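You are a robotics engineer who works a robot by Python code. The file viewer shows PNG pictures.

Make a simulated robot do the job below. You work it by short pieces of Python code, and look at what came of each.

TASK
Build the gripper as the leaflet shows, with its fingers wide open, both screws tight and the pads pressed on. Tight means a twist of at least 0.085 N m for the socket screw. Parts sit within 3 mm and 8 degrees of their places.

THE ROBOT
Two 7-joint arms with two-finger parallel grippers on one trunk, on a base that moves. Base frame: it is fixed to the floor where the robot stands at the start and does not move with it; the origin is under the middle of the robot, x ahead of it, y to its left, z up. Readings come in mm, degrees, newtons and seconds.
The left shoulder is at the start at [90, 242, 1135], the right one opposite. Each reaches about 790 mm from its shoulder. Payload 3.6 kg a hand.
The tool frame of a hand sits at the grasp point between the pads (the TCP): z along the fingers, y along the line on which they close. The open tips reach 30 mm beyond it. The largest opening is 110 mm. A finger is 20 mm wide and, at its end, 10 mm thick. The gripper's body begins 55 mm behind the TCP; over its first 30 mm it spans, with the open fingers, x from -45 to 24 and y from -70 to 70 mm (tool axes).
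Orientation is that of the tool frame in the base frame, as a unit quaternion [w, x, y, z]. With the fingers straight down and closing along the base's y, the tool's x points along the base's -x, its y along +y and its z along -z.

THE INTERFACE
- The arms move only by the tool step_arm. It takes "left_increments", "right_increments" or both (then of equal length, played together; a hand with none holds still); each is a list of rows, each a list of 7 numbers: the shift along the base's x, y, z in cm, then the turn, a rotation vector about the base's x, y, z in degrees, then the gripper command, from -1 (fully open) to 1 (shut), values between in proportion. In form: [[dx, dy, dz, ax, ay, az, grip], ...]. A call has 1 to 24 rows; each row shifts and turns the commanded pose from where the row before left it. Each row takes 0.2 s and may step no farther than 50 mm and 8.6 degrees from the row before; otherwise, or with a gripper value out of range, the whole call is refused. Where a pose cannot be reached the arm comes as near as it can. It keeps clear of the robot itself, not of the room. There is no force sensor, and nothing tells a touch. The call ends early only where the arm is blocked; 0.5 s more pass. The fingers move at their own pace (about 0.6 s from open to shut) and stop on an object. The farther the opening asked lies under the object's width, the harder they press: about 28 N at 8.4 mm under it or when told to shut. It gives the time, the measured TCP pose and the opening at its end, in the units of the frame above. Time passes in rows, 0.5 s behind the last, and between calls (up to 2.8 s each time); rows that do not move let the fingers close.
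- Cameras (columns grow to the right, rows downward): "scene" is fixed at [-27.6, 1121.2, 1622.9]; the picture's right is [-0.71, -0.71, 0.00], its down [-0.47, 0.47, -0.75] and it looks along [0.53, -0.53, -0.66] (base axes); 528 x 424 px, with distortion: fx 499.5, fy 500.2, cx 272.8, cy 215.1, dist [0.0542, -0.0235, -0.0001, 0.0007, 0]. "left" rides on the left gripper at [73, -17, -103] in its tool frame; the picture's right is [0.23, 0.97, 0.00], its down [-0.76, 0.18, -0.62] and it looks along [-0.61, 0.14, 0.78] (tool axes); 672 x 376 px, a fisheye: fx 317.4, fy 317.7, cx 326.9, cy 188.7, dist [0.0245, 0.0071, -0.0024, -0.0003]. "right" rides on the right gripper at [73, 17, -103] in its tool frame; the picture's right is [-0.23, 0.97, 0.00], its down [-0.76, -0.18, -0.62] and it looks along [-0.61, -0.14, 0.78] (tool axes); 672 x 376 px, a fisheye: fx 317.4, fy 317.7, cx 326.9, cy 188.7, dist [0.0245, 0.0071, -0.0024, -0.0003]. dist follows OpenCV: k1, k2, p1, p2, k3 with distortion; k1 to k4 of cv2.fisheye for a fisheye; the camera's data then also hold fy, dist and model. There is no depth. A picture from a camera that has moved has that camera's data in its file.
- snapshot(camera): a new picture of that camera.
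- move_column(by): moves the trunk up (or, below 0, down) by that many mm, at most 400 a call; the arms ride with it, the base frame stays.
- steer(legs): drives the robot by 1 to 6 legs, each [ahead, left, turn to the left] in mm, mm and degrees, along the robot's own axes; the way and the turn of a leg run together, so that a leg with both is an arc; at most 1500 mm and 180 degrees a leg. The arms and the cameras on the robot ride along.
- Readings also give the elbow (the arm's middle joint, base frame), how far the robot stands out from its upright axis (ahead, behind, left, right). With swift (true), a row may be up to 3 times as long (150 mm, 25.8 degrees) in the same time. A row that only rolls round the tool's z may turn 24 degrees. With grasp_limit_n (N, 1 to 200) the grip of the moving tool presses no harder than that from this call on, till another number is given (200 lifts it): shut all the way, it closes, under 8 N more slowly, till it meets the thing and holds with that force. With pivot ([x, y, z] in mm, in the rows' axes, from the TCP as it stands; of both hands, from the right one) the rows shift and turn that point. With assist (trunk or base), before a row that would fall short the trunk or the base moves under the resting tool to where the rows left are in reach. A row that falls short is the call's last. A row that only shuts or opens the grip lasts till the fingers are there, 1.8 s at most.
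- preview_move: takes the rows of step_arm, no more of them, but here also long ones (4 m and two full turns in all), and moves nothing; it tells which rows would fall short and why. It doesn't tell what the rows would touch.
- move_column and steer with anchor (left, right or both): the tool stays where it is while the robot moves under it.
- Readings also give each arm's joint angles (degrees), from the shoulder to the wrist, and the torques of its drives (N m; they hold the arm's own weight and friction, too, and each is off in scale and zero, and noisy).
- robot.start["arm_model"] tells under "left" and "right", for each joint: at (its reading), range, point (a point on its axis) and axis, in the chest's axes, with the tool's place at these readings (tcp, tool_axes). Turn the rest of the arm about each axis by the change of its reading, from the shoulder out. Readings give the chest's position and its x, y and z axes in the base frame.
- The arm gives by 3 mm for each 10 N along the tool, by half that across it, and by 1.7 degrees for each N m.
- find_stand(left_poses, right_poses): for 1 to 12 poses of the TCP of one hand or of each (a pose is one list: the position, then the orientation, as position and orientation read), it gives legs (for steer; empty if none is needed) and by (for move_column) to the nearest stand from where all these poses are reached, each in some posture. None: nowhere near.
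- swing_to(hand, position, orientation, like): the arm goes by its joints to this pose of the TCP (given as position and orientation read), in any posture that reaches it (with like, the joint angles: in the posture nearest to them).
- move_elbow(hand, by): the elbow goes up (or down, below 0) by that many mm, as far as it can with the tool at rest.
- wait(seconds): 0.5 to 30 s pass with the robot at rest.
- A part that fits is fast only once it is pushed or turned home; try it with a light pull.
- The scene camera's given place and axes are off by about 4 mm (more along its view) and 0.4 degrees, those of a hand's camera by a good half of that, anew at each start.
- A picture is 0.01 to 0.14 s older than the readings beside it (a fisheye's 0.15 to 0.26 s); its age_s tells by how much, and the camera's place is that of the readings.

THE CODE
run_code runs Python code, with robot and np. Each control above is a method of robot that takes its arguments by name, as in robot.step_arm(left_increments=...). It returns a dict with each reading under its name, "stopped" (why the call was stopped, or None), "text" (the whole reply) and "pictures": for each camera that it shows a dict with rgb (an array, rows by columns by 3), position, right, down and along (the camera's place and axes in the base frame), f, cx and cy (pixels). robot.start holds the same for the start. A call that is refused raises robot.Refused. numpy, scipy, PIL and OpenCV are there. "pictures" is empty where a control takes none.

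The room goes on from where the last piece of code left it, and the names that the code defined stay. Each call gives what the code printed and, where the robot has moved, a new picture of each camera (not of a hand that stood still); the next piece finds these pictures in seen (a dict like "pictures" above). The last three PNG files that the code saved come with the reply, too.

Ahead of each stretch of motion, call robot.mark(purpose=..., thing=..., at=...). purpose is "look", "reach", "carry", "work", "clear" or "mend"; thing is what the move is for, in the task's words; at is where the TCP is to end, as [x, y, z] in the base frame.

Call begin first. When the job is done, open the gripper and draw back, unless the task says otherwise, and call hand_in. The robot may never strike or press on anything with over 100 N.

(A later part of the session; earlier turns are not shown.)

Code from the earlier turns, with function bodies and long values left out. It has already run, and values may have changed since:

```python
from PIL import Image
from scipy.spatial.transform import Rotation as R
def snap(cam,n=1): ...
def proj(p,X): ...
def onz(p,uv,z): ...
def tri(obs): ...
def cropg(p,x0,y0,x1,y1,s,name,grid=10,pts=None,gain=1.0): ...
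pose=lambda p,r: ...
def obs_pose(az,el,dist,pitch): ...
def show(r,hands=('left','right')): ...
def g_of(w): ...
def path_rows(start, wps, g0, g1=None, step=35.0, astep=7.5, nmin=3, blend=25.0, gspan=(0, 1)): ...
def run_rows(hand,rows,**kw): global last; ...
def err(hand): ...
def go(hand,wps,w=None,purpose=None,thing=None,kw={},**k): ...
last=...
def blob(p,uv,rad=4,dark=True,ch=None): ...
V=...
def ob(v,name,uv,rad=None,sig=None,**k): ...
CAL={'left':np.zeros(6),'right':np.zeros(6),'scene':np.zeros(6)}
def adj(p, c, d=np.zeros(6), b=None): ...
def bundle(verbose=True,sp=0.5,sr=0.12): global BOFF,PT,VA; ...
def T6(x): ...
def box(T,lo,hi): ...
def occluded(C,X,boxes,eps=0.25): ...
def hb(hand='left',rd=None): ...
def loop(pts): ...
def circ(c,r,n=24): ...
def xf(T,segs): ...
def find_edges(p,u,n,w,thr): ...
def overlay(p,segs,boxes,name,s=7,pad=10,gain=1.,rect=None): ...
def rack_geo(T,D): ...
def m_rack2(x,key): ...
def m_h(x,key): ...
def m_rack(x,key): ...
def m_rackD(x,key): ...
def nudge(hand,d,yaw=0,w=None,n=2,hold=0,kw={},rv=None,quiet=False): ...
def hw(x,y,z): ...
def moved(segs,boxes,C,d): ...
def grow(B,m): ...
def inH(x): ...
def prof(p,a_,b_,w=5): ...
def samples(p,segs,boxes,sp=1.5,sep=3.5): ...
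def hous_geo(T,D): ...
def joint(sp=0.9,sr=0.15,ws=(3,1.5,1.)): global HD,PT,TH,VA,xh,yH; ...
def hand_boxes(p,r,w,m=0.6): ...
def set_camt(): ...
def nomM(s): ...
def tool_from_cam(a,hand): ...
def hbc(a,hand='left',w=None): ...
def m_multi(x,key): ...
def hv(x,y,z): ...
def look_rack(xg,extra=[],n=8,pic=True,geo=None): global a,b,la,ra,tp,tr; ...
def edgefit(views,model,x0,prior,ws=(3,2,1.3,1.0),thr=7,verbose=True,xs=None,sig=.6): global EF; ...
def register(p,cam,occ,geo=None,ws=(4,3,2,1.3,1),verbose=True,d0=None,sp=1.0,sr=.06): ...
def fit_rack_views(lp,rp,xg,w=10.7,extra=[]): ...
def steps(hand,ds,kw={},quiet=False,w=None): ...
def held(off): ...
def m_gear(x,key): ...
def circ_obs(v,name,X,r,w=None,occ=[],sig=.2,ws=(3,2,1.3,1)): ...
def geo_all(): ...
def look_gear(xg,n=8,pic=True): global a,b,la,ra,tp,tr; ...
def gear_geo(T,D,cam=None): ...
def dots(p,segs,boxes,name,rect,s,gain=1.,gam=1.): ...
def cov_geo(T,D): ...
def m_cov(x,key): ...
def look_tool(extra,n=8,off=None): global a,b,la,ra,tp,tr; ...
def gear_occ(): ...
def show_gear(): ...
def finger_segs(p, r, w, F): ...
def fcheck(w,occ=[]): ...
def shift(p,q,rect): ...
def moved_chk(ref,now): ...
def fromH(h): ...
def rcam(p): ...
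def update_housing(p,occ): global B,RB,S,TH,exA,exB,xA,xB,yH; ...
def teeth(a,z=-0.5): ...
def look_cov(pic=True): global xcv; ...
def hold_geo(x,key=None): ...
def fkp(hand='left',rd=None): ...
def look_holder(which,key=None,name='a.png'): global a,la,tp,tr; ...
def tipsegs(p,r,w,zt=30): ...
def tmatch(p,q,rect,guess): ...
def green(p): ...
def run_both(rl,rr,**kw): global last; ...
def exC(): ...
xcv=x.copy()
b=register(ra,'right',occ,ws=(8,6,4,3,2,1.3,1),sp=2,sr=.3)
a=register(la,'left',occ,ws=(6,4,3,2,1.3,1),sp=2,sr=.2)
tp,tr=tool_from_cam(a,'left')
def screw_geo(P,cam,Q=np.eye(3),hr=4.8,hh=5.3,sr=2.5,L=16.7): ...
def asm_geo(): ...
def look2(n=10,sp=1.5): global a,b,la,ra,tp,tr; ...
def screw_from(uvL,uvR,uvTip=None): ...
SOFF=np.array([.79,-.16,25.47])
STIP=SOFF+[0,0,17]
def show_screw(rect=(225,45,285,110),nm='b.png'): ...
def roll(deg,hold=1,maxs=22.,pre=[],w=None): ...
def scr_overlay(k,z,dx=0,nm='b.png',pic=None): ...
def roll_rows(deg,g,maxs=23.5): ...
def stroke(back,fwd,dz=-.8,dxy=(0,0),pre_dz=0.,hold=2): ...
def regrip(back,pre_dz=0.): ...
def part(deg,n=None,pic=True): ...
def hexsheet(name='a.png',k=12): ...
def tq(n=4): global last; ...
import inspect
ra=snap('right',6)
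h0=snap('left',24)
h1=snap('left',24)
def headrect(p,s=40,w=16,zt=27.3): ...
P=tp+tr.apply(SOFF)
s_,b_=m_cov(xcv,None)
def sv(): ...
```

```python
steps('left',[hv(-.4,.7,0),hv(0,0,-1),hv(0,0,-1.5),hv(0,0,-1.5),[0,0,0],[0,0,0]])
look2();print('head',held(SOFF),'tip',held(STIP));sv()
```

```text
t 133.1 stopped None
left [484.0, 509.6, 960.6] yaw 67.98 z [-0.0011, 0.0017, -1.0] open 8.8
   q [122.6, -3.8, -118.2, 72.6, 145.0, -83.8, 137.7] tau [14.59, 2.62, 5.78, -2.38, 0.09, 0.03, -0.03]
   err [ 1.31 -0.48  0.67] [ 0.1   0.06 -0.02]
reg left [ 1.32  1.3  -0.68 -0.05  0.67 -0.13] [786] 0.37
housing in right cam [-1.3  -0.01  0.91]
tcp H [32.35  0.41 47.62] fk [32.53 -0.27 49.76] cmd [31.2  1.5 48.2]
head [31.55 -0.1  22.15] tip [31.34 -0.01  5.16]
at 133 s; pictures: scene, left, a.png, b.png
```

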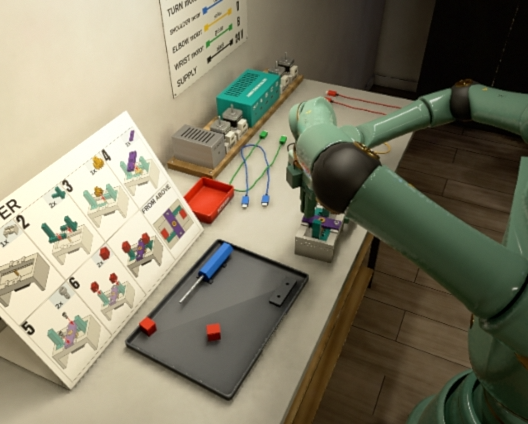

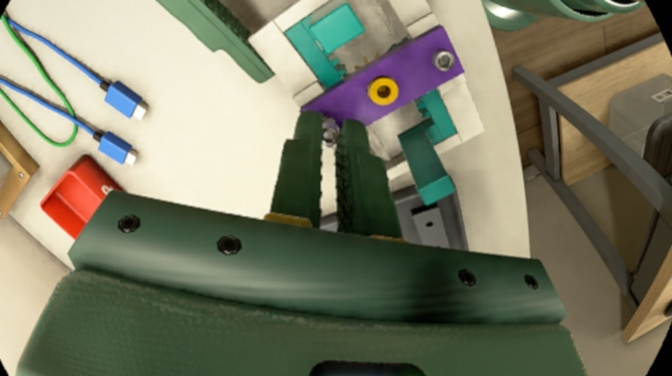

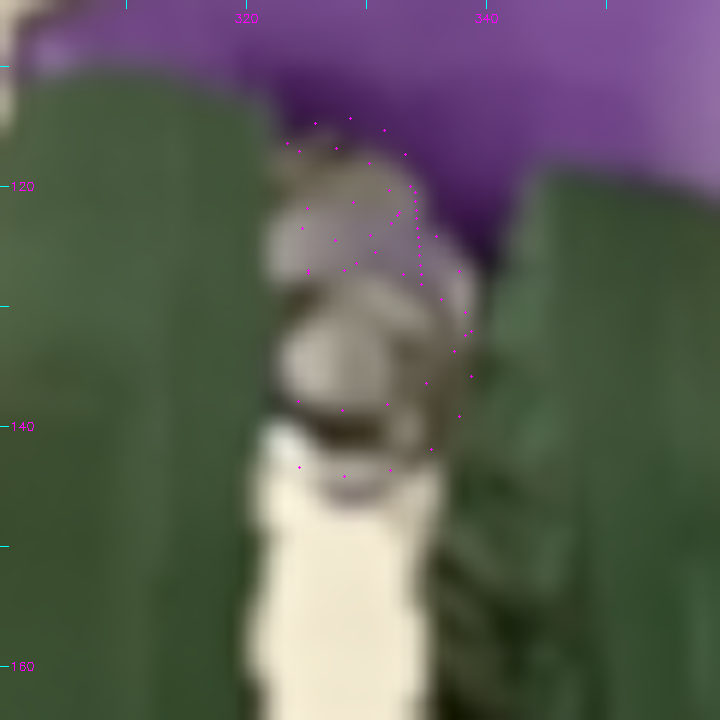

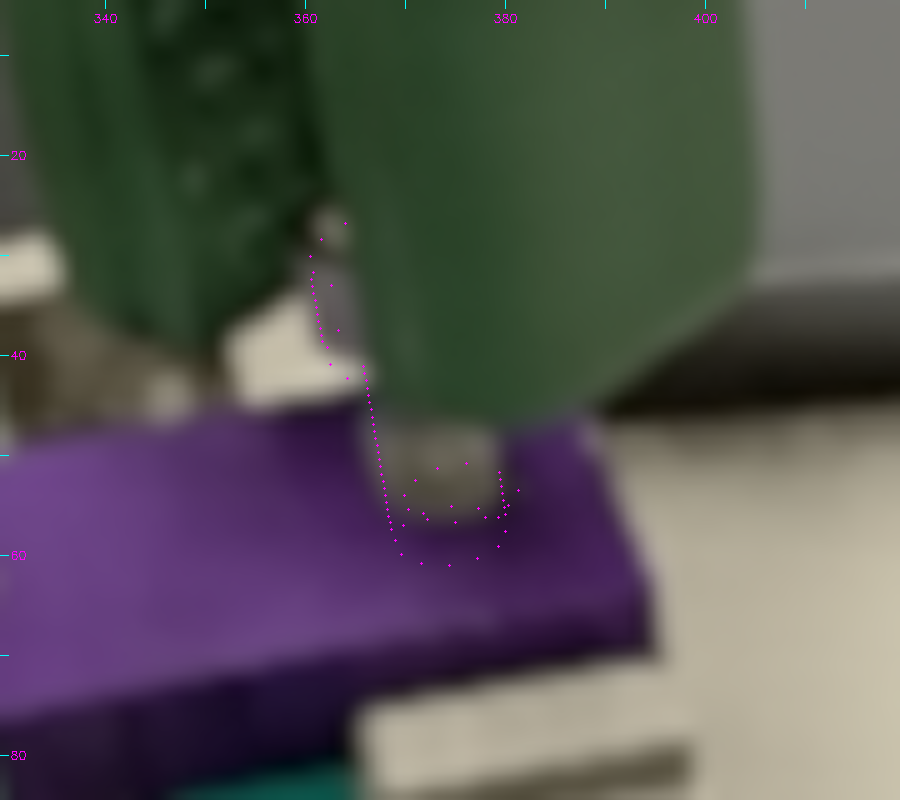

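```python
robot.mark(purpose='carry',thing='socket screw',at=[float(v) for v in hw(31.7,.9,42.4)])
steps('left',[hv(.3,-.3,-2.2),hv(.2,-.2,-2),hv(0,0,-1.6),[0,0,0],[0,0,0]])
look2();print('head',held(SOFF),'tip',held(STIP));sv()
```

```text
t 134.2 stopped None
left [485.5, 509.8, 955.7] yaw 67.98 z [-0.0011, 0.0017, -1.0] open 8.8
   q [121.8, -4.0, -118.4, 72.2, 144.4, -83.4, 137.4] tau [13.6, 2.19, 4.94, -1.75, 0.0, 0.31, 0.0]
   err [ 2.14 -0.05  1.57] [ 0.1   0.06 -0.02]
reg left [ 2.7   1.31 -0.86  0.01  0.71  0.03] [798] 0.37
housing in right cam [-1.83  0.02  0.89]
tcp H [33.27  0.5  41.76] fk [33.16 -0.54 43.83] cmd [31.7  1.  42.4]
head [32.46  0.01 16.3 ] tip [32.23  0.11 -0.7 ]
at 134 s; pictures: scene, left, a.png, b.png
```

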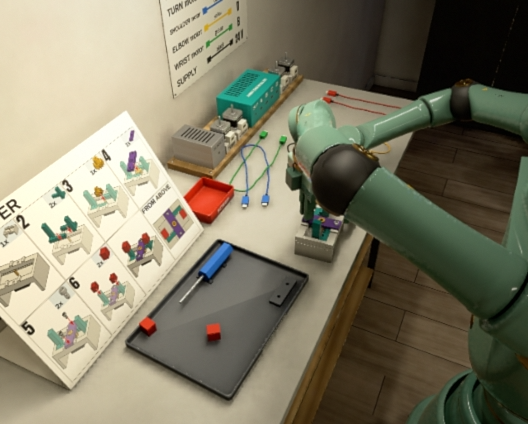

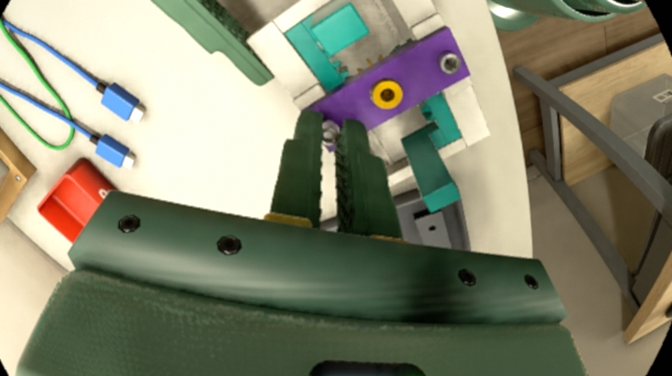

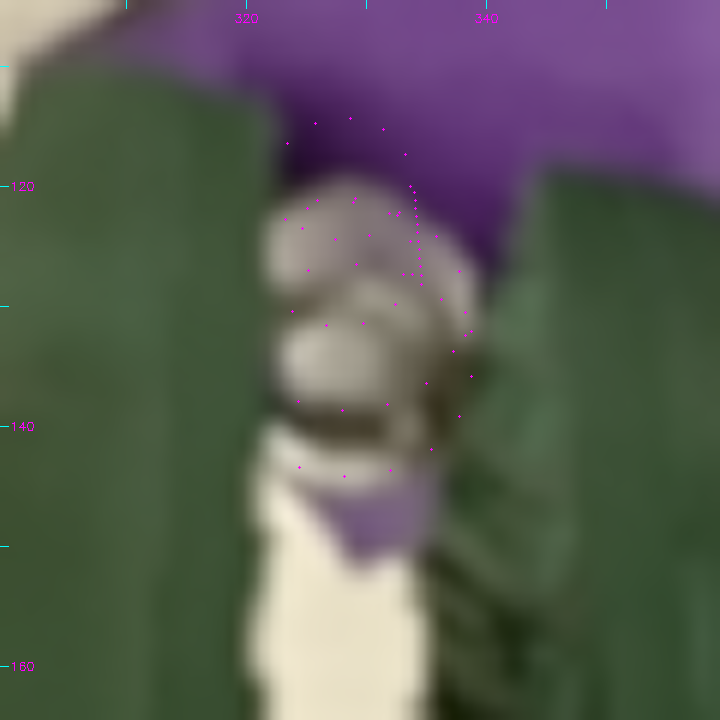

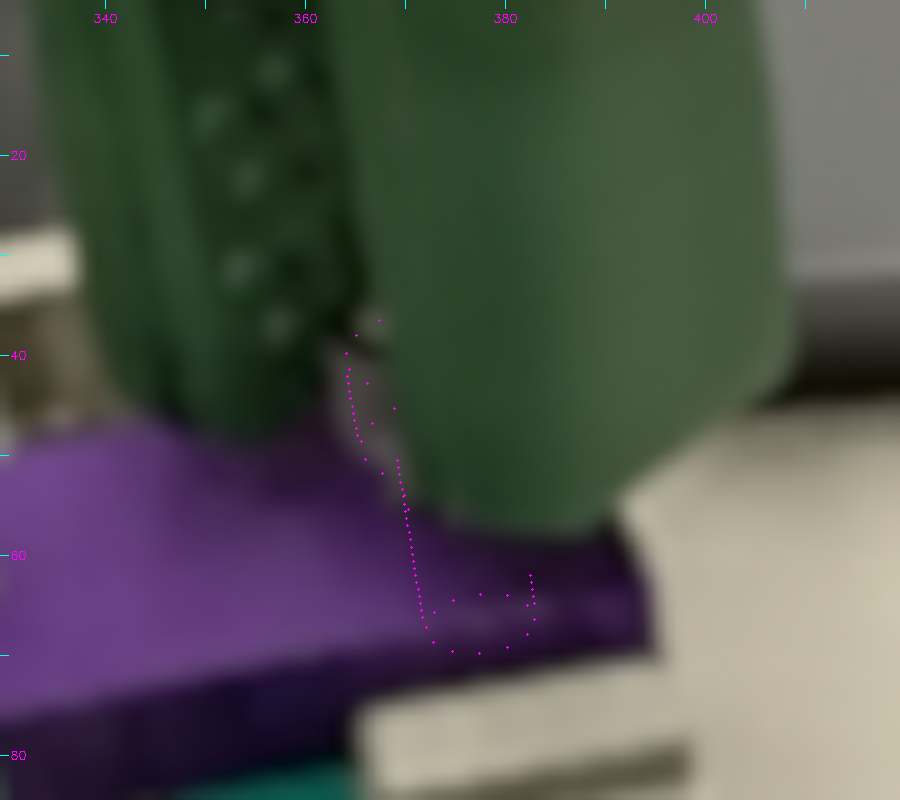

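```python
robot.mark(purpose='work',thing='socket screw',at=[float(v) for v in hw(31.9,.4,41.5)])
roll(-309,hold=2,maxs=23.5,pre=[[*(hv(.1,-.5,-.9)/10),0,0,0,1.]])
look2();print('head',held(SOFF),'tip',held(STIP));sv()
```

```text
t 137.7 stopped None
left [484.6, 510.5, 954.0] yaw 118.98 z [-0.0038, -0.0024, -1.0] open 8.7
   q [84.9, -3.3, -63.7, 72.0, 119.7, -141.0, -139.3] tau [14.59, -1.71, 5.38, 3.7, 0.09, 0.19, 0.03]
   right tau [13.38, 2.77, 5.33, 1.04, 0.26, 0.51, 0.06] ["left joints allow a turn about the tool's z of: [40.0, -360.0]"]
reg left [ 0.23  1.46 -1.   -0.11  0.35  0.53] [662] 0.32
housing in right cam [-0.76  0.14  0.93]
tcp H [32.27  0.46 40.94] fk [32.48 -0.54 43.83] cmd [31.8  0.5 41.5]
head [32.25 -0.29 15.47] tip [32.1  -0.28 -1.53]
at 138 s; pictures: scene, left, a.png, b.png
```

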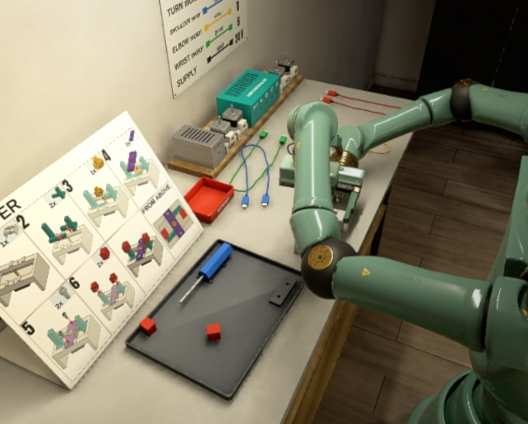

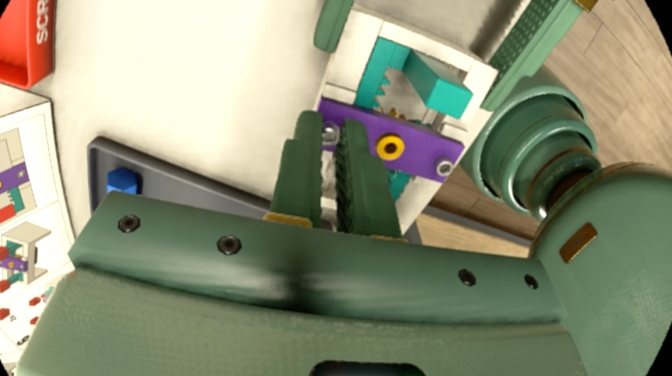

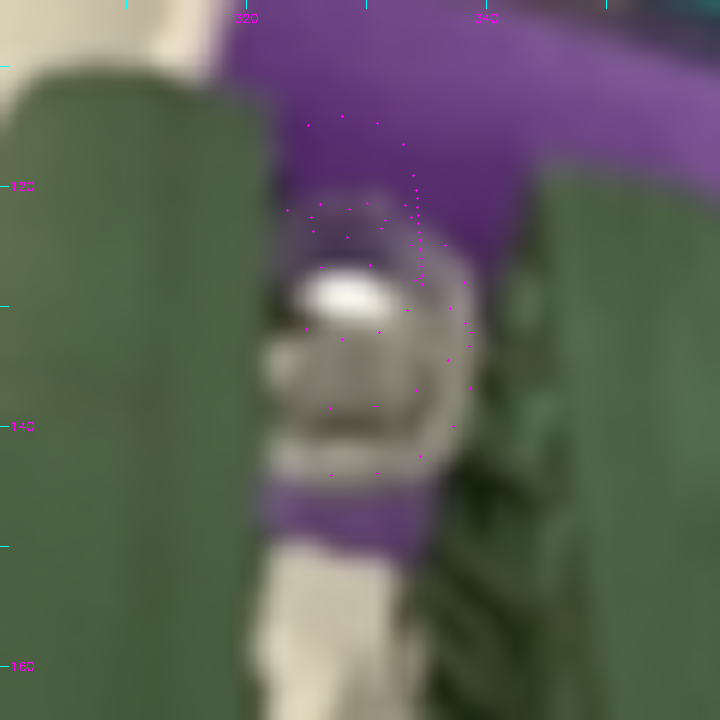

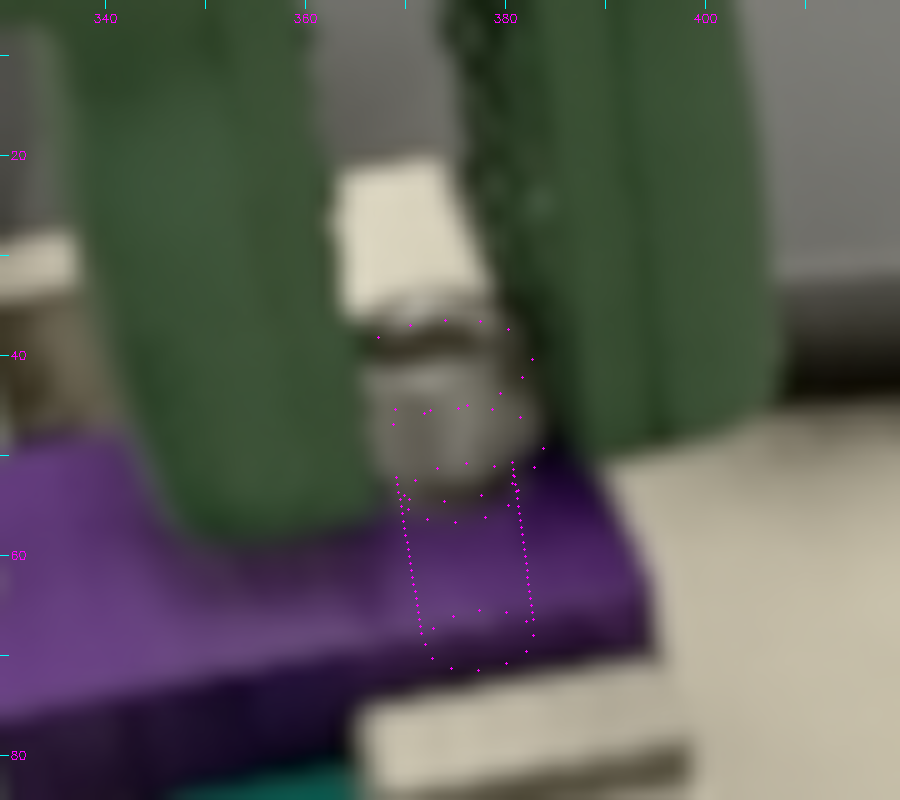

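```python
RB=[ra]
stroke(322,-322,dz=-.8,pre_dz=.8)
look2();RB.append(ra);print('head',held(SOFF))
def rsheet(L,rect=(352,22,396,66),s=9,nm='b.png'):
    Image.fromarray(np.concatenate([cropg(q,*rect,s,nm,gain=1.4) for q in L],1)).save(nm)
rsheet(RB);print(shift(RB[0],RB[-1],(366,31,381,50)),shift(RB[0],RB[-1],(340,62,400,90)))
```

```text
regrip 8.4 [123.5, -4.5, -120.3, 72.6, 146.1, -81.5, 148.8] [14.93, 3.06, 5.88, -2.82, -0.04, 0.2, -0.06] [33.51 -0.32 44.2 ] None
t 146.0 stopped None
left [485.6, 509.5, 953.6] yaw 118.98 z [-0.001, -0.0017, -1.0] open 8.4
   q [85.1, -3.3, -63.8, 72.3, 119.8, -141.1, -139.2] tau [15.03, -1.77, 5.66, 2.86, -0.27, -0.2, 0.0]
   right tau [13.36, 2.38, 5.56, 1.2, 0.42, 0.54, 0.06] ["left joints allow a turn about the tool's z of: [40.0, -360.0]"]
reg left [ 0.7   0.32 -1.15 -0.27  0.37  0.04] [682] 0.36
housing in right cam [-0.72  0.04  0.93]
tcp H [32.23  0.59 40.  ] fk [31.16 -0.74 42.56] cmd [31.8  0.5 41.5]
head [32.23 -0.26 14.53]
[-0.12  1.09  0.97] [-0.07 -0.12  1.  ]
at 146 s; pictures: scene, b.png
```

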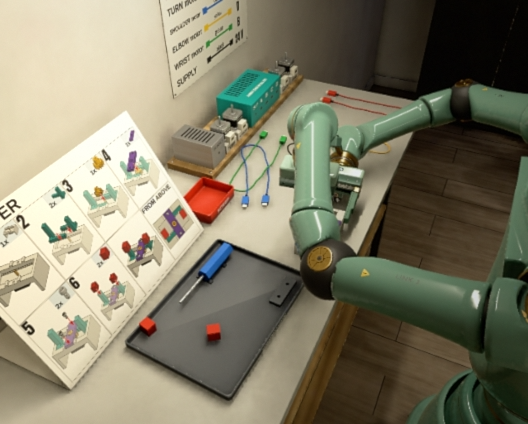

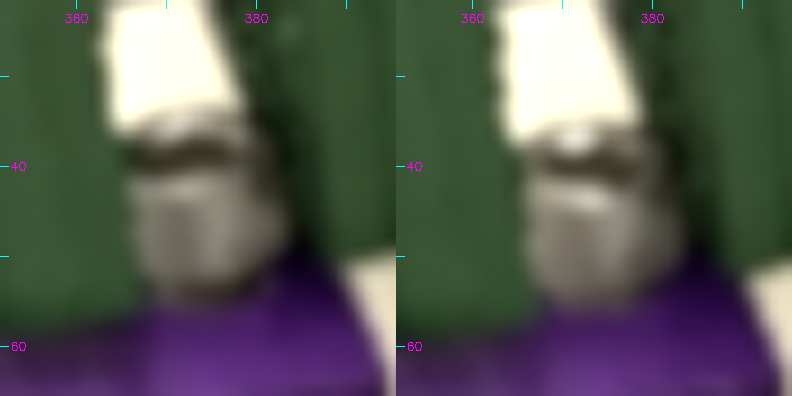

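```python
for k in range(2):
    stroke(322,-322,dz=-.8,pre_dz=.8)
    RB.append(snap('right',10))
    print(shift(RB[0],RB[-1],(366,31,381,50)),shift(RB[0],RB[-1],(340,62,400,90)))
    if last['left_joint torques'][6]<-.12 or last['stopped']: break
look2();print('head',held(SOFF));rsheet(RB,s=7)
```

```text
regrip 8.2 [122.0, -5.1, -120.7, 71.5, 145.7, -81.6, 148.8] [14.97, 2.76, 5.75, -3.25, -0.17, 0.19, -0.06] [32.57  0.3  42.71] None
t 154.1 stopped None
left [485.1, 509.4, 952.9] yaw 118.66 z [0.0014, -0.0055, -1.0] open 8.2
   q [84.0, -3.6, -62.7, 72.1, 118.9, -141.8, -139.4] tau [15.28, -0.72, 5.56, 3.35, -0.5, -0.23, 0.03]
   right tau [13.25, 2.89, 5.53, 0.85, 0.37, 0.48, 0.03] ["left joints allow a turn about the tool's z of: [40.0, -360.0]"]
[0.37 2.49 0.95] [-0.11 -0.14  1.  ]
regrip 9.1 [120.6, -4.2, -118.9, 72.1, 143.3, -82.2, 150.4] [15.41, 3.1, 5.91, -2.19, -0.09, 0.11, -0.06] [29.97 -0.27 43.12] None
t 162.4 stopped None
left [483.7, 508.6, 954.0] yaw 118.92 z [-0.0017, 0.001, -1.0] open 7.8
   q [82.5, -4.4, -61.4, 71.4, 117.8, -143.3, -139.0] tau [14.89, -2.42, 5.63, 3.27, -0.15, -0.09, -0.07]
   right tau [13.79, 1.98, 5.76, 0.63, 0.5, 0.54, 0.02] ["left joints allow a turn about the tool's z of: [40.0, -360.0]"]
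[0.81 3.83 0.93] [-0.19 -0.22  1.  ]
reg left [-0.29  2.78 -1.44 -0.24  0.52  0.02] [690] 0.36
housing in right cam [-0.68 -0.01  0.93]
tcp H [32.27 -0.04 39.39] fk [30.62 -1.26 42.85] cmd [31.8  0.5 41.5]
head [32.24 -0.8  13.92]
at 162 s; pictures: scene, b.png
```

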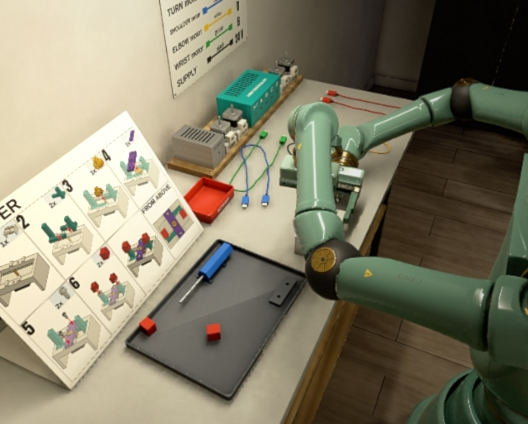

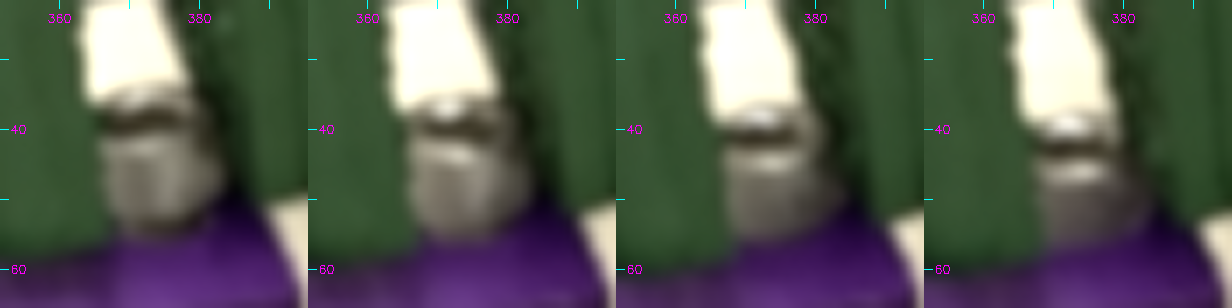

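```python
regrip(322,pre_dz=.5)
TQ2=[]
if 7.5<last['left_opening']<10.5:
    for k in range(11):
        deg=-40 if k<3 else -25
        run_rows('left',[[0,0,-.025 if k==0 else 0,0,0,deg/2,1.]]*2)
        TQ2.append((last['t'],last['left_joint angles'][6],last['left_joint torques'][6],last['left_opening'],round(err('left')[1][2],2),last['left_joint torques'][0]))
        print(TQ2[-1])
        if last['stopped']: break
RB.append(snap('right',10));print(shift(RB[0],RB[-1],(366,31,381,50)),shift(RB[0],RB[-1],(340,62,400,90)))
rsheet(RB,s=6)
```

```text
regrip 8.6 [119.8, -3.7, -117.8, 71.9, 142.5, -83.2, 150.4] [14.4, 1.36, 6.07, -1.99, 0.29, 0.15, -0.05] [31.29  0.56 43.13] None
(167.9, 116.4, -0.03, 8.6, np.float64(0.11), 14.27)
(168.9, 80.4, -0.06, 8.6, np.float64(-0.43), 15.29)
(169.7, 44.5, -0.02, 8.6, np.float64(-0.26), 15.77)
(170.4, 21.8, -0.03, 8.1, np.float64(-0.01), 14.94)
(171.2, -0.7, -0.06, 8.0, np.float64(-0.03), 15.6)
(171.9, -23.0, -0.11, 8.0, np.float64(0.08), 15.55)
(172.7, -46.0, -0.14, 8.0, np.float64(0.33), 15.5)
(173.8, -69.1, -0.11, 8.1, np.float64(0.1), 14.53)
(174.7, -92.3, -0.1, 8.9, np.float64(-0.06), 14.16)
(175.4, -114.6, 0.02, 7.9, np.float64(-0.19), 14.81)
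(176.2, -137.8, -0.17, 8.2, np.float64(0.33), 15.07)
[0.96 4.4  0.85] [-0.2  -0.15  0.99]
at 176 s; pictures: scene, b.png
```

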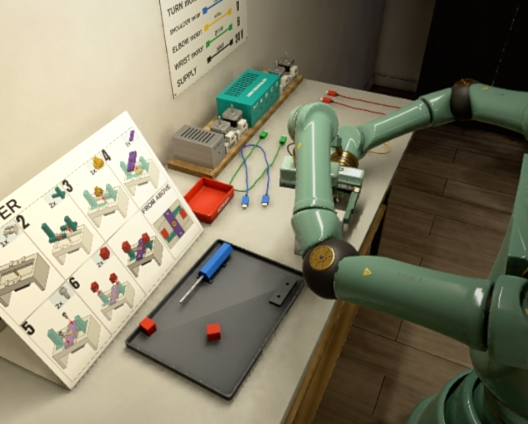

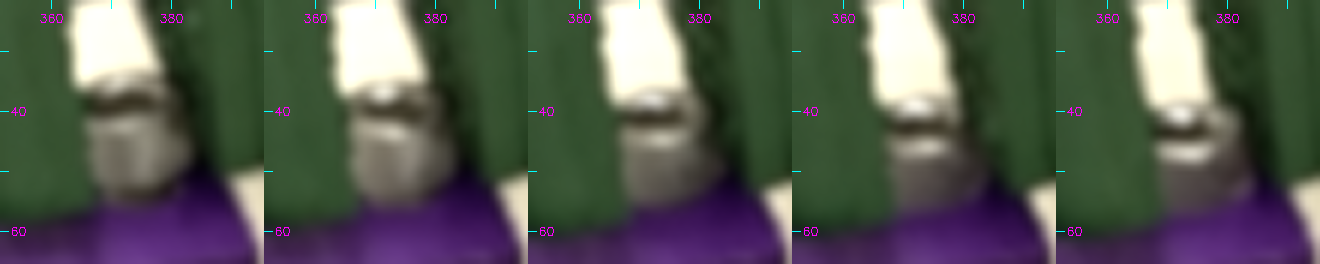

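```python
print(list(VA.keys()),list(V.keys()))
sc=adj(snap('scene',20),CAL['scene'])
Dm=np.array([543,745,881.])
cand={k:v for k,v in VA.items()}
cand['h1']=adj(h1,CAL['left']);cand['h0']=adj(h0,CAL['left']);cand['scn']=sc
for k,v in cand.items():
    uv=proj(v,np.array([[518,822,881.],[570,665,881.]]))
    print(k,np.round(v['position']),np.round(uv).tolist(),round(np.linalg.norm(v['position']-Dm)))
cropg(sc,170,230,245,315,12,'a.png',gain=1.2)
```

```text
['sc0', 'l0', 'r0', 'r1', 'l1', 'r2', 'l2', 'l3', 'r4', 'l4', 'l5', 'l6', 'r7', 'l7', 'l8', 'l9', 'lB'] ['sc0', 'l0', 'r0', 'r1', 'l1', 'r2', 'l2', 'l3', 'r4', 'l4', 'l5', 'l6', 'r7', 'l7', 'l8', 'l9', 'lB']
sc0 [ -27. 1122. 1623.] [[180.0, 302.0], [225.0, 246.0]] 1009
l0 [ 229.  441. 1244.] [[498.0, 223.0], [410.0, 232.0]] 568
r0 [ 336.   66. 1296.] [[700.0, 66.0], [656.0, 91.0]] 822
r1 [ 270.  553. 1295.] [[467.0, 164.0], [371.0, 179.0]] 532
l1 [  43.  864. 1245.] [[161.0, 225.0], [86.0, 205.0]] 630
r2 [ 474.  257. 1053.] [[390.0, 10.0], [441.0, 38.0]] 522
l2 [ 522.  580. 1193.] [[321.0, 185.0], [275.0, 58.0]] 353
l3 [ 528.  575. 1066.] [[325.0, 271.0], [256.0, 118.0]] 252
r4 [ 474.  258. 1054.] [[390.0, 11.0], [441.0, 40.0]] 521
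l4 [ 510.  602. 1030.] [[297.0, 286.0], [202.0, 99.0]] 209
l5 [ 515.  600. 1028.] [[302.0, 289.0], [210.0, 105.0]] 209
l6 [ 416.  409. 1086.] [[517.0, 287.0], [421.0, 270.0]] 414
r7 [ 474.  258. 1055.] [[390.0, 11.0], [441.0, 40.0]] 521
l7 [ 457.  936. 1063.] [[432.0, 145.0], [463.0, 273.0]] 278
l8 [ 457.  937. 1029.] [[446.0, 176.0], [471.0, 302.0]] 257
l9 [ 321.  777. 1035.] [[190.0, 239.0], [18.0, 168.0]] 272
lB [ 379.  487. 1066.] [[472.0, 298.0], [347.0, 277.0]] 357
h1 [ 486.  439. 1057.] [[35.0, 229.0], [32.0, 113.0]] 357
h0 [ 499.  476. 1056.] [[-49.0, 82.0], [22.0, -47.0]] 324
scn [ -27. 1122. 1623.] [[180.0, 302.0], [225.0, 246.0]] 1009
at 176 s; pictures: a.png
```

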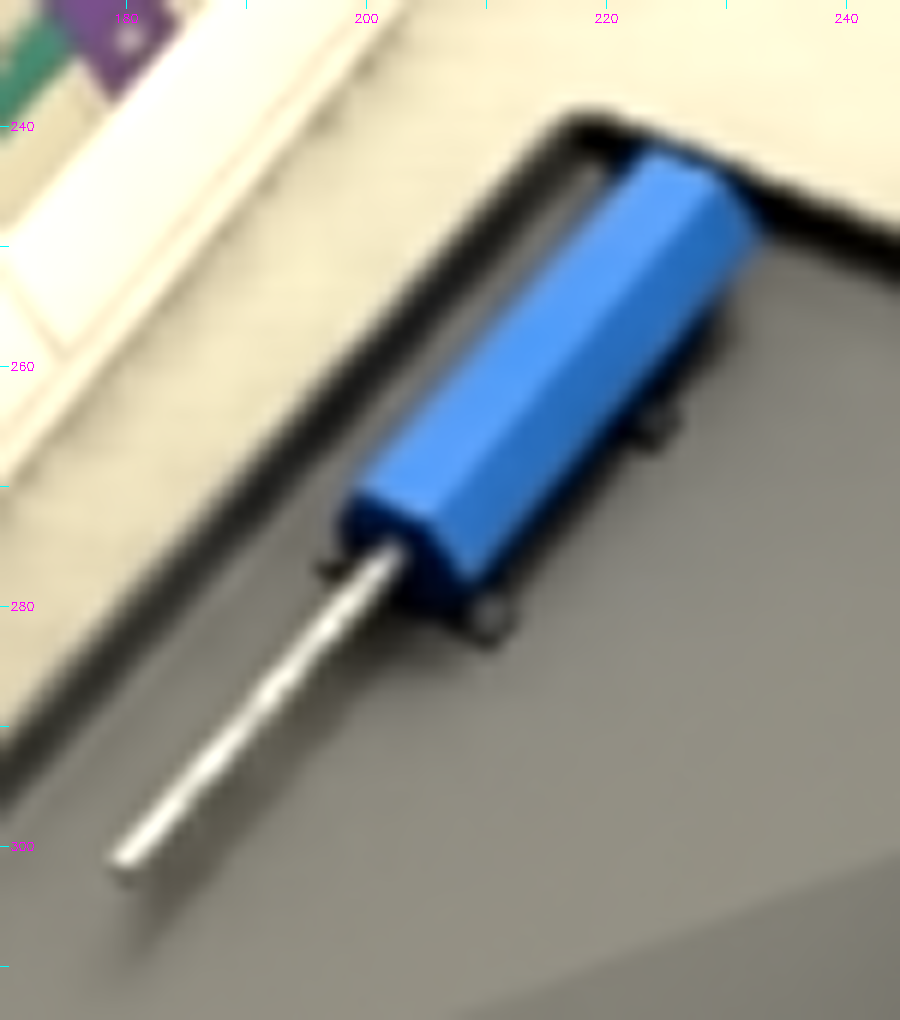

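```python
cropg(cand['l2'],240,30,350,200,6,'a.png',gain=1.1)
cropg(cand['l4'],160,70,300,220,7,'b.png',gain=1.1)
cropg(cand['l8'],400,150,510,260,9,'c.png',gain=1.1)
```

```text
at 176 s; pictures: a.png, b.png, c.png
```

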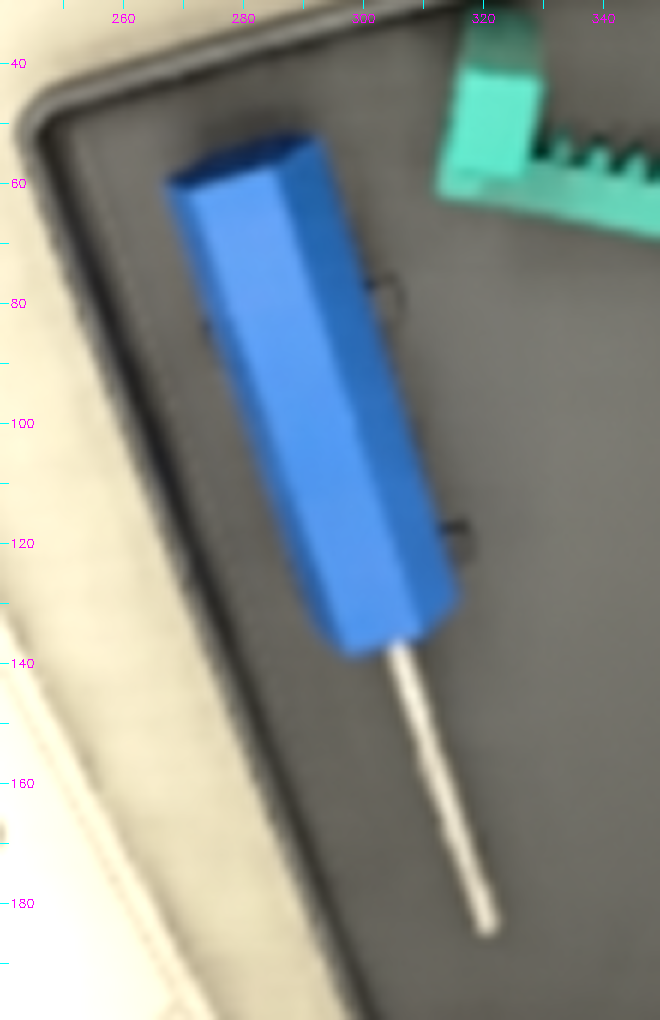

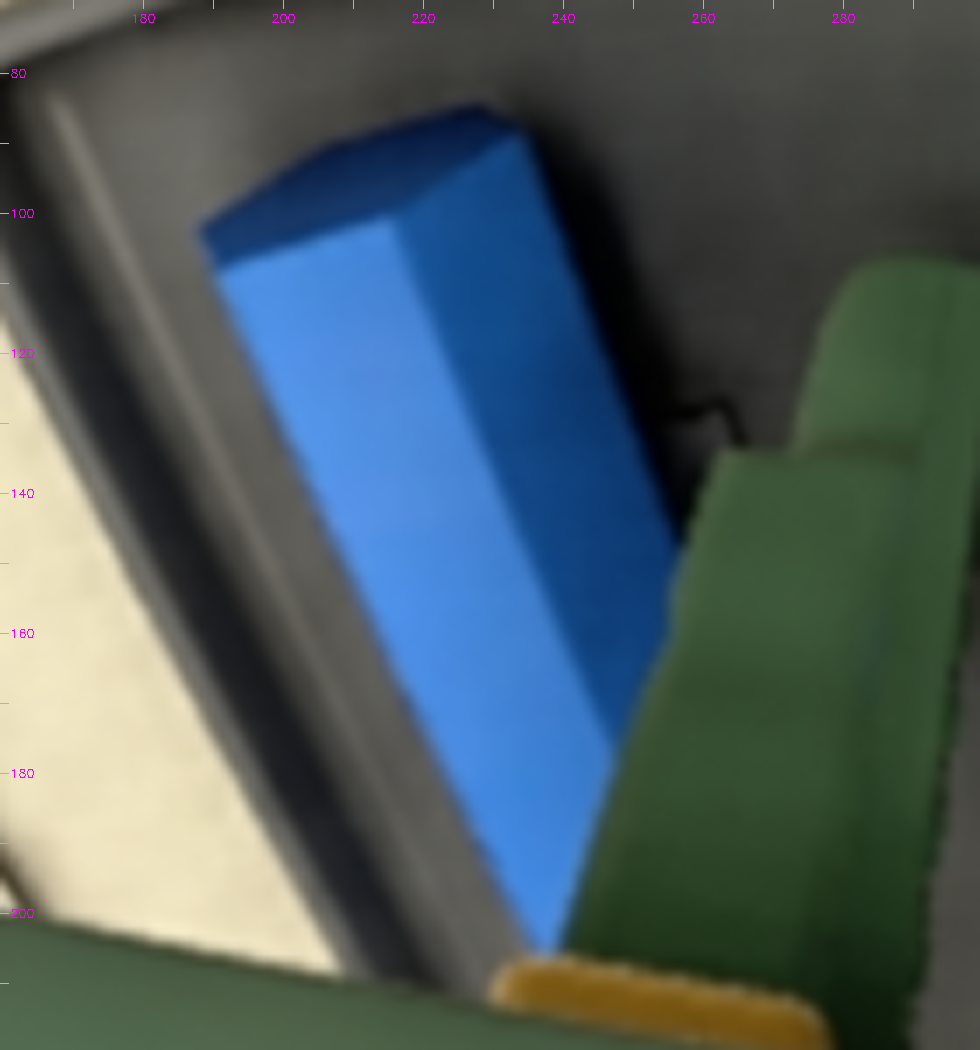

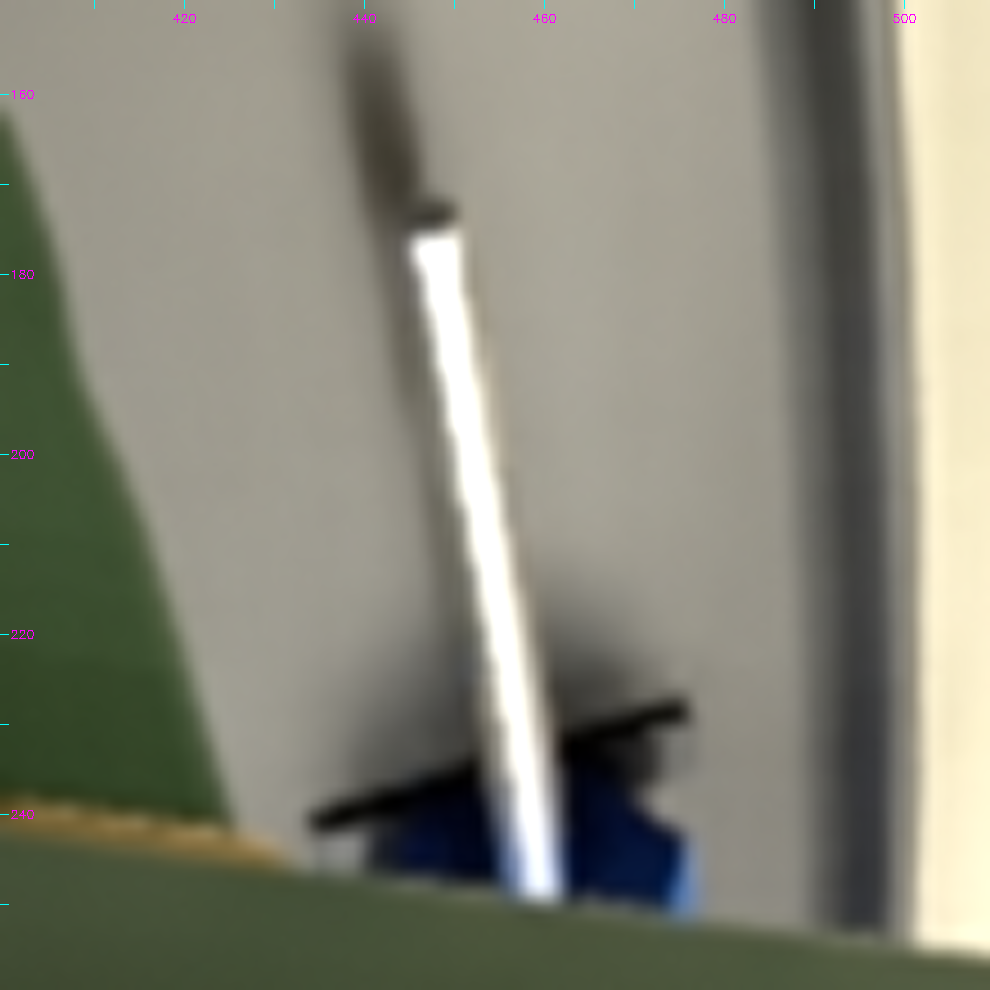

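```python
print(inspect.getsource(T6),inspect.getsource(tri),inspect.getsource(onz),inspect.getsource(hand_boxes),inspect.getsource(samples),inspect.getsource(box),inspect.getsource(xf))
def drv_geo(T,D,cam=None):
    Rr,Lh,Ls,rs=D
    hx=[(Rr*np.cos(k*np.pi/3),Rr*np.sin(k*np.pi/3)) for k in range(6)]
    S=loop([(0,*q) for q in hx])+loop([(-Lh,*q) for q in hx])+[((0,*q),(-Lh,*q)) for q in hx]
    if cam is not None:
        c=(cam-T[0])@T[1];n=np.array([0,-c[2],c[1]]);n=n/np.linalg.norm(n)*rs
        S+=[(n+[3,0,0],n+[Ls,0,0]),(-n+[3,0,0],-n+[Ls,0,0])]
        m=np.array([0,c[1],c[2]]);m=m/np.linalg.norm(m)*rs*(1 if c[0]<Ls else -1)*.8
        S+=[(m+n*.6+[Ls,0,0],m-n*.6+[Ls,0,0])]
    B=[]
    for k in range(3):
        Q=T[1]@R.from_euler('x',60*k,degrees=True).as_matrix()
        B.append(box((T[0],Q),(-Lh,-Rr/2,-Rr*.866),(0,Rr/2,Rr*.866)))
    return xf(T,S),B
pts={'tip':[('l2',(320.8,184.5)),('l8',(447.5,174)),('scn',(179.8,302))],
 'rearTL':[('l2',(271,61.5)),('l4',(191,108)),('scn',(223.3,241.7))],
 'rearTR':[('l2',(285,57.5)),('l4',(215.5,100.5)),('scn',(229,244.3))],
 'frontTR':[('l2',(309.5,136)),('scn',(204.8,273))],
 'frontTL':[('l2',(297.5,139)),('scn',(199,270))],
 'rest1R':[('l2',(317.5,117)),('l8',(434.3,241.5)),('scn',(211,282))],
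 'rest2R':[('l2',(305.5,76)),('l4',(263,127)),('scn',(225,265))],
 'rimcorner':[('l2',(244.5,49)),('scn',(217.5,239))]}
for k,v in pts.items():
    try: print(k,tri([(cand[n],uv) for n,uv in v]))
    except Exception as e: print(k,e)
```

```text
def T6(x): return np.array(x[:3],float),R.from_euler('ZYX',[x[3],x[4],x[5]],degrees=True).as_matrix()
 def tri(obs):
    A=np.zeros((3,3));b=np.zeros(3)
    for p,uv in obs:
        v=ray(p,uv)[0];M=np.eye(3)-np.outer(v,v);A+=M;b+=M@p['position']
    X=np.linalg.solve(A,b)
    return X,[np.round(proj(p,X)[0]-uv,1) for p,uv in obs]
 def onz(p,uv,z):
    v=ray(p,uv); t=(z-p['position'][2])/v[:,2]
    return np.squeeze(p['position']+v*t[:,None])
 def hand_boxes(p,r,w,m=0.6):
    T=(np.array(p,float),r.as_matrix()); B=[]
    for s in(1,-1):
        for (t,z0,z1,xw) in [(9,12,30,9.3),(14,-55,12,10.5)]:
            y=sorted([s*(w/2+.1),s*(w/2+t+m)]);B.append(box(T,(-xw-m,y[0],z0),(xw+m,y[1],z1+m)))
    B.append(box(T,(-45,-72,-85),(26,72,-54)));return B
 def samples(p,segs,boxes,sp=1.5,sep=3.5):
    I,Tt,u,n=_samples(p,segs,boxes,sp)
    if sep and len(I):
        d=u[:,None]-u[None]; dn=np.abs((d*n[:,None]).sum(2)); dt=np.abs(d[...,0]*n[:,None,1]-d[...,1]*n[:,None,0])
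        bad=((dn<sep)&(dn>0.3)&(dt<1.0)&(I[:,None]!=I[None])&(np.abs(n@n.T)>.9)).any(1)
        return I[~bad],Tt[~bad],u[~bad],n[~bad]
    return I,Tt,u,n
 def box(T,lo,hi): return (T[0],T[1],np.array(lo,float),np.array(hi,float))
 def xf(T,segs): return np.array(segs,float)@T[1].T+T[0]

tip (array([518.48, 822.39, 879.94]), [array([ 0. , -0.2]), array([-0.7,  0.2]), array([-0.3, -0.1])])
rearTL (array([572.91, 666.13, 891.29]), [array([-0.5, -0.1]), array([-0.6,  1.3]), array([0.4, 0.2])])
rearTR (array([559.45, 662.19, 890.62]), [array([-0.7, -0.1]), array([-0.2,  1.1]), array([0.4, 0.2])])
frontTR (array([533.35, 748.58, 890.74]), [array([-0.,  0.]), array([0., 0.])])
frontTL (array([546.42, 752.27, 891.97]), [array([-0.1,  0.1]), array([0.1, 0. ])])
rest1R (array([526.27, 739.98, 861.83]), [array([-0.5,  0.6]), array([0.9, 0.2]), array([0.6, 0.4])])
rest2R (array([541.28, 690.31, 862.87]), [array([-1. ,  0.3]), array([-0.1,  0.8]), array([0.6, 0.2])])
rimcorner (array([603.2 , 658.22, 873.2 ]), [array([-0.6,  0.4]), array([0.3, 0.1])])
at 176 s; pictures: none, as the robot has not moved
```

```python
def m_drv(x,key): return drv_geo(T6(x[:6]),x[6:10],cand[key]['position'])
def occ_of(k):
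    return grow(hbc(cand[k],'left',cand[k]['reading']['left_opening'] if 'reading' in cand[k] else 40),2) if k!='scn' else []
vs=[(cand[k],occ_of(k),k) for k in['l2','l4','l7','l8','scn','h1','l3']]
xd=edgefit(vs,m_drv,[539.8,750.5,879.5,106.6,0,0,13.8,90,75,2.4],[3,3,3,2,1,3,1,3,3,.5],ws=(3,2,1.3,1))
ims=[]
for k,nm in zip(['l2','scn','h1'],['a.png','b.png','c.png']):
    overlay(cand[k],m_drv(xd,k)[0],m_drv(xd,k)[1]+occ_of(k),nm,8,pad=14,gain=1.1)
```

```text
Traceback (most recent call last):
  File "code119", line 4, in <module>
    vs=[(cand[k],occ_of(k),k) for k in['l2','l4','l7','l8','scn','h1','l3']]
                 ~~~~~~^^^
  File "code119", line 3, in occ_of
    return grow(hbc(cand[k],'left',cand[k]['reading']['left_opening'] if 'reading' in cand[k] else 40),2) if k!='scn' else []
                                   ~~~~~~~~~~~~~~~~~~^^^^^^^^^^^^^^^^
KeyError: 'left_opening'
at 176 s; pictures: none, as the robot has not moved
```

```python
OW={'l2':40,'l4':30,'l7':30,'l8':30,'h1':8,'l3':40}
def occ_of(k): return grow(hbc(cand[k],'left',OW[k]),4) if k!='scn' else []
vs=[(cand[k],occ_of(k),k) for k in['l2','l4','l7','l8','scn','h1','l3']]
xd=edgefit(vs,m_drv,[539.8,750.5,879.5,106.6,0,0,13.8,90,75,2.4],[3,3,3,2,1,3,1,3,3,.5],ws=(3,2,1.3,1))
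for k,nm in zip(['l2','scn','h1'],['a.png','b.png','c.png']):
    overlay(cand[k],m_drv(xd,k)[0],m_drv(xd,k)[1]+occ_of(k),nm,6,pad=14,gain=1.1)
```

```text
n [186, 115, 71, 42, 140, 33, 35] mad px 0.25 
 x [540.28 750.36 879.25 106.33   0.24  -0.31  13.83  90.76  75.25   1.39] 
 sd [0.08 0.19 0.24 0.05 0.19 0.28 0.05 0.21 0.53 0.05]
at 176 s; pictures: a.png, b.png, c.png
```

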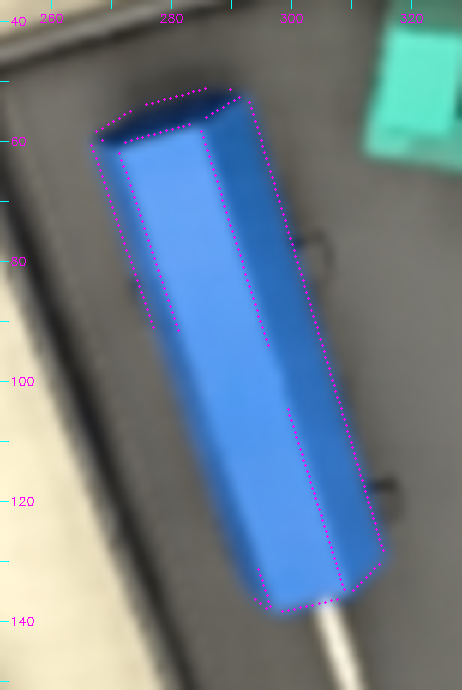

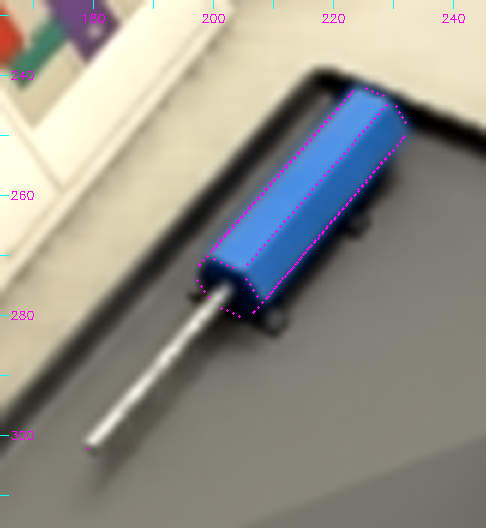

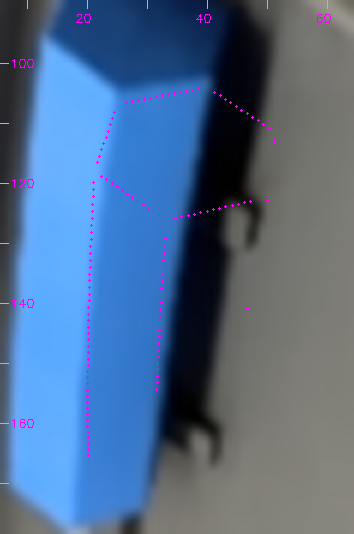

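```python
vs=[(cand[k],occ_of(k),k) for k in['l2','l4','l7','l8','scn','l3']]
xd=edgefit(vs,m_drv,[539.8,750.5,879.5,106.6,0,0,13.8,90,75,2.4],[3,3,3,2,.3,1,.3,3,3,0],ws=(3,2,1.3,1))
TD=T6([*xd[:4],0,0])
def inD(p): return np.round((np.array(p)-TD[0])@TD[1],1)
for nm,uv,z in[('leaf BR',(203,230),860),('leaf BL',(70,389),860),('bin1',(210,222),860),('bin2',(233,196),860),('bin top1',(209,211),890),('bin top2',(233,186),890),('rim near',(300,275),873),('rim corner',(217.5,239),873)]:
    p=onz(sc,uv,z);print(nm,np.round(p),inD(p))
Image.fromarray(cand['l2']['rgb']).resize((1344,752),Image.BICUBIC).save('a.png')
Image.fromarray(cand['r1']['rgb']).resize((1344,752),Image.BICUBIC).save('b.png')
cropg(sc,110,95,320,300,5,'c.png')
print(PT)
```

```text
n [252, 117, 74, 21, 140, 35] mad px 0.25 
 x [539.81 750.29 879.26 106.76   0.08  -0.21  13.85  90.77  73.56   2.4 ] 
 sd [0.08 0.19 0.24 0.05 0.16 0.27 0.05 0.21 1.27 0.  ]
leaf BR [660. 655. 860.] [-126.2  -87.4  -19.3]
leaf BL [ 514. 1049.  860.] [293.9 -61.4 -19.3]
bin1 [670. 627. 860.] [-155.8  -88.6  -19.3]
bin2 [703. 527. 860.] [-260.5  -92.1  -19.3]
bin top1 [672. 624. 890.] [-158.8  -90.5   10.7]
bin top2 [703. 526. 890.] [-261.8  -91.2   10.7]
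rim near [409. 608. 873.] [-99.  166.4  -6.3]
rim corner [604. 658. 873.] [-106.6  -35.1   -6.3]
{'cov1': array([377.08, 747.36, 871.08]), 'cov2': array([440.52, 737.51, 870.96]), 'gear': array([372.41, 829.46, 883.92]), 'pad1': array([425.41, 818.  , 886.14]), 'postA': array([523.88, 648.  , 914.73]), 'postB': array([450.49, 863.77, 914.39]), 'scr1': array([412.75, 641.33, 880.85]), 'scr2': array([402.21, 676.12, 880.66]), 'tip': array([518.43, 822.54, 880.67])}
at 176 s; pictures: a.png, b.png, c.png
```

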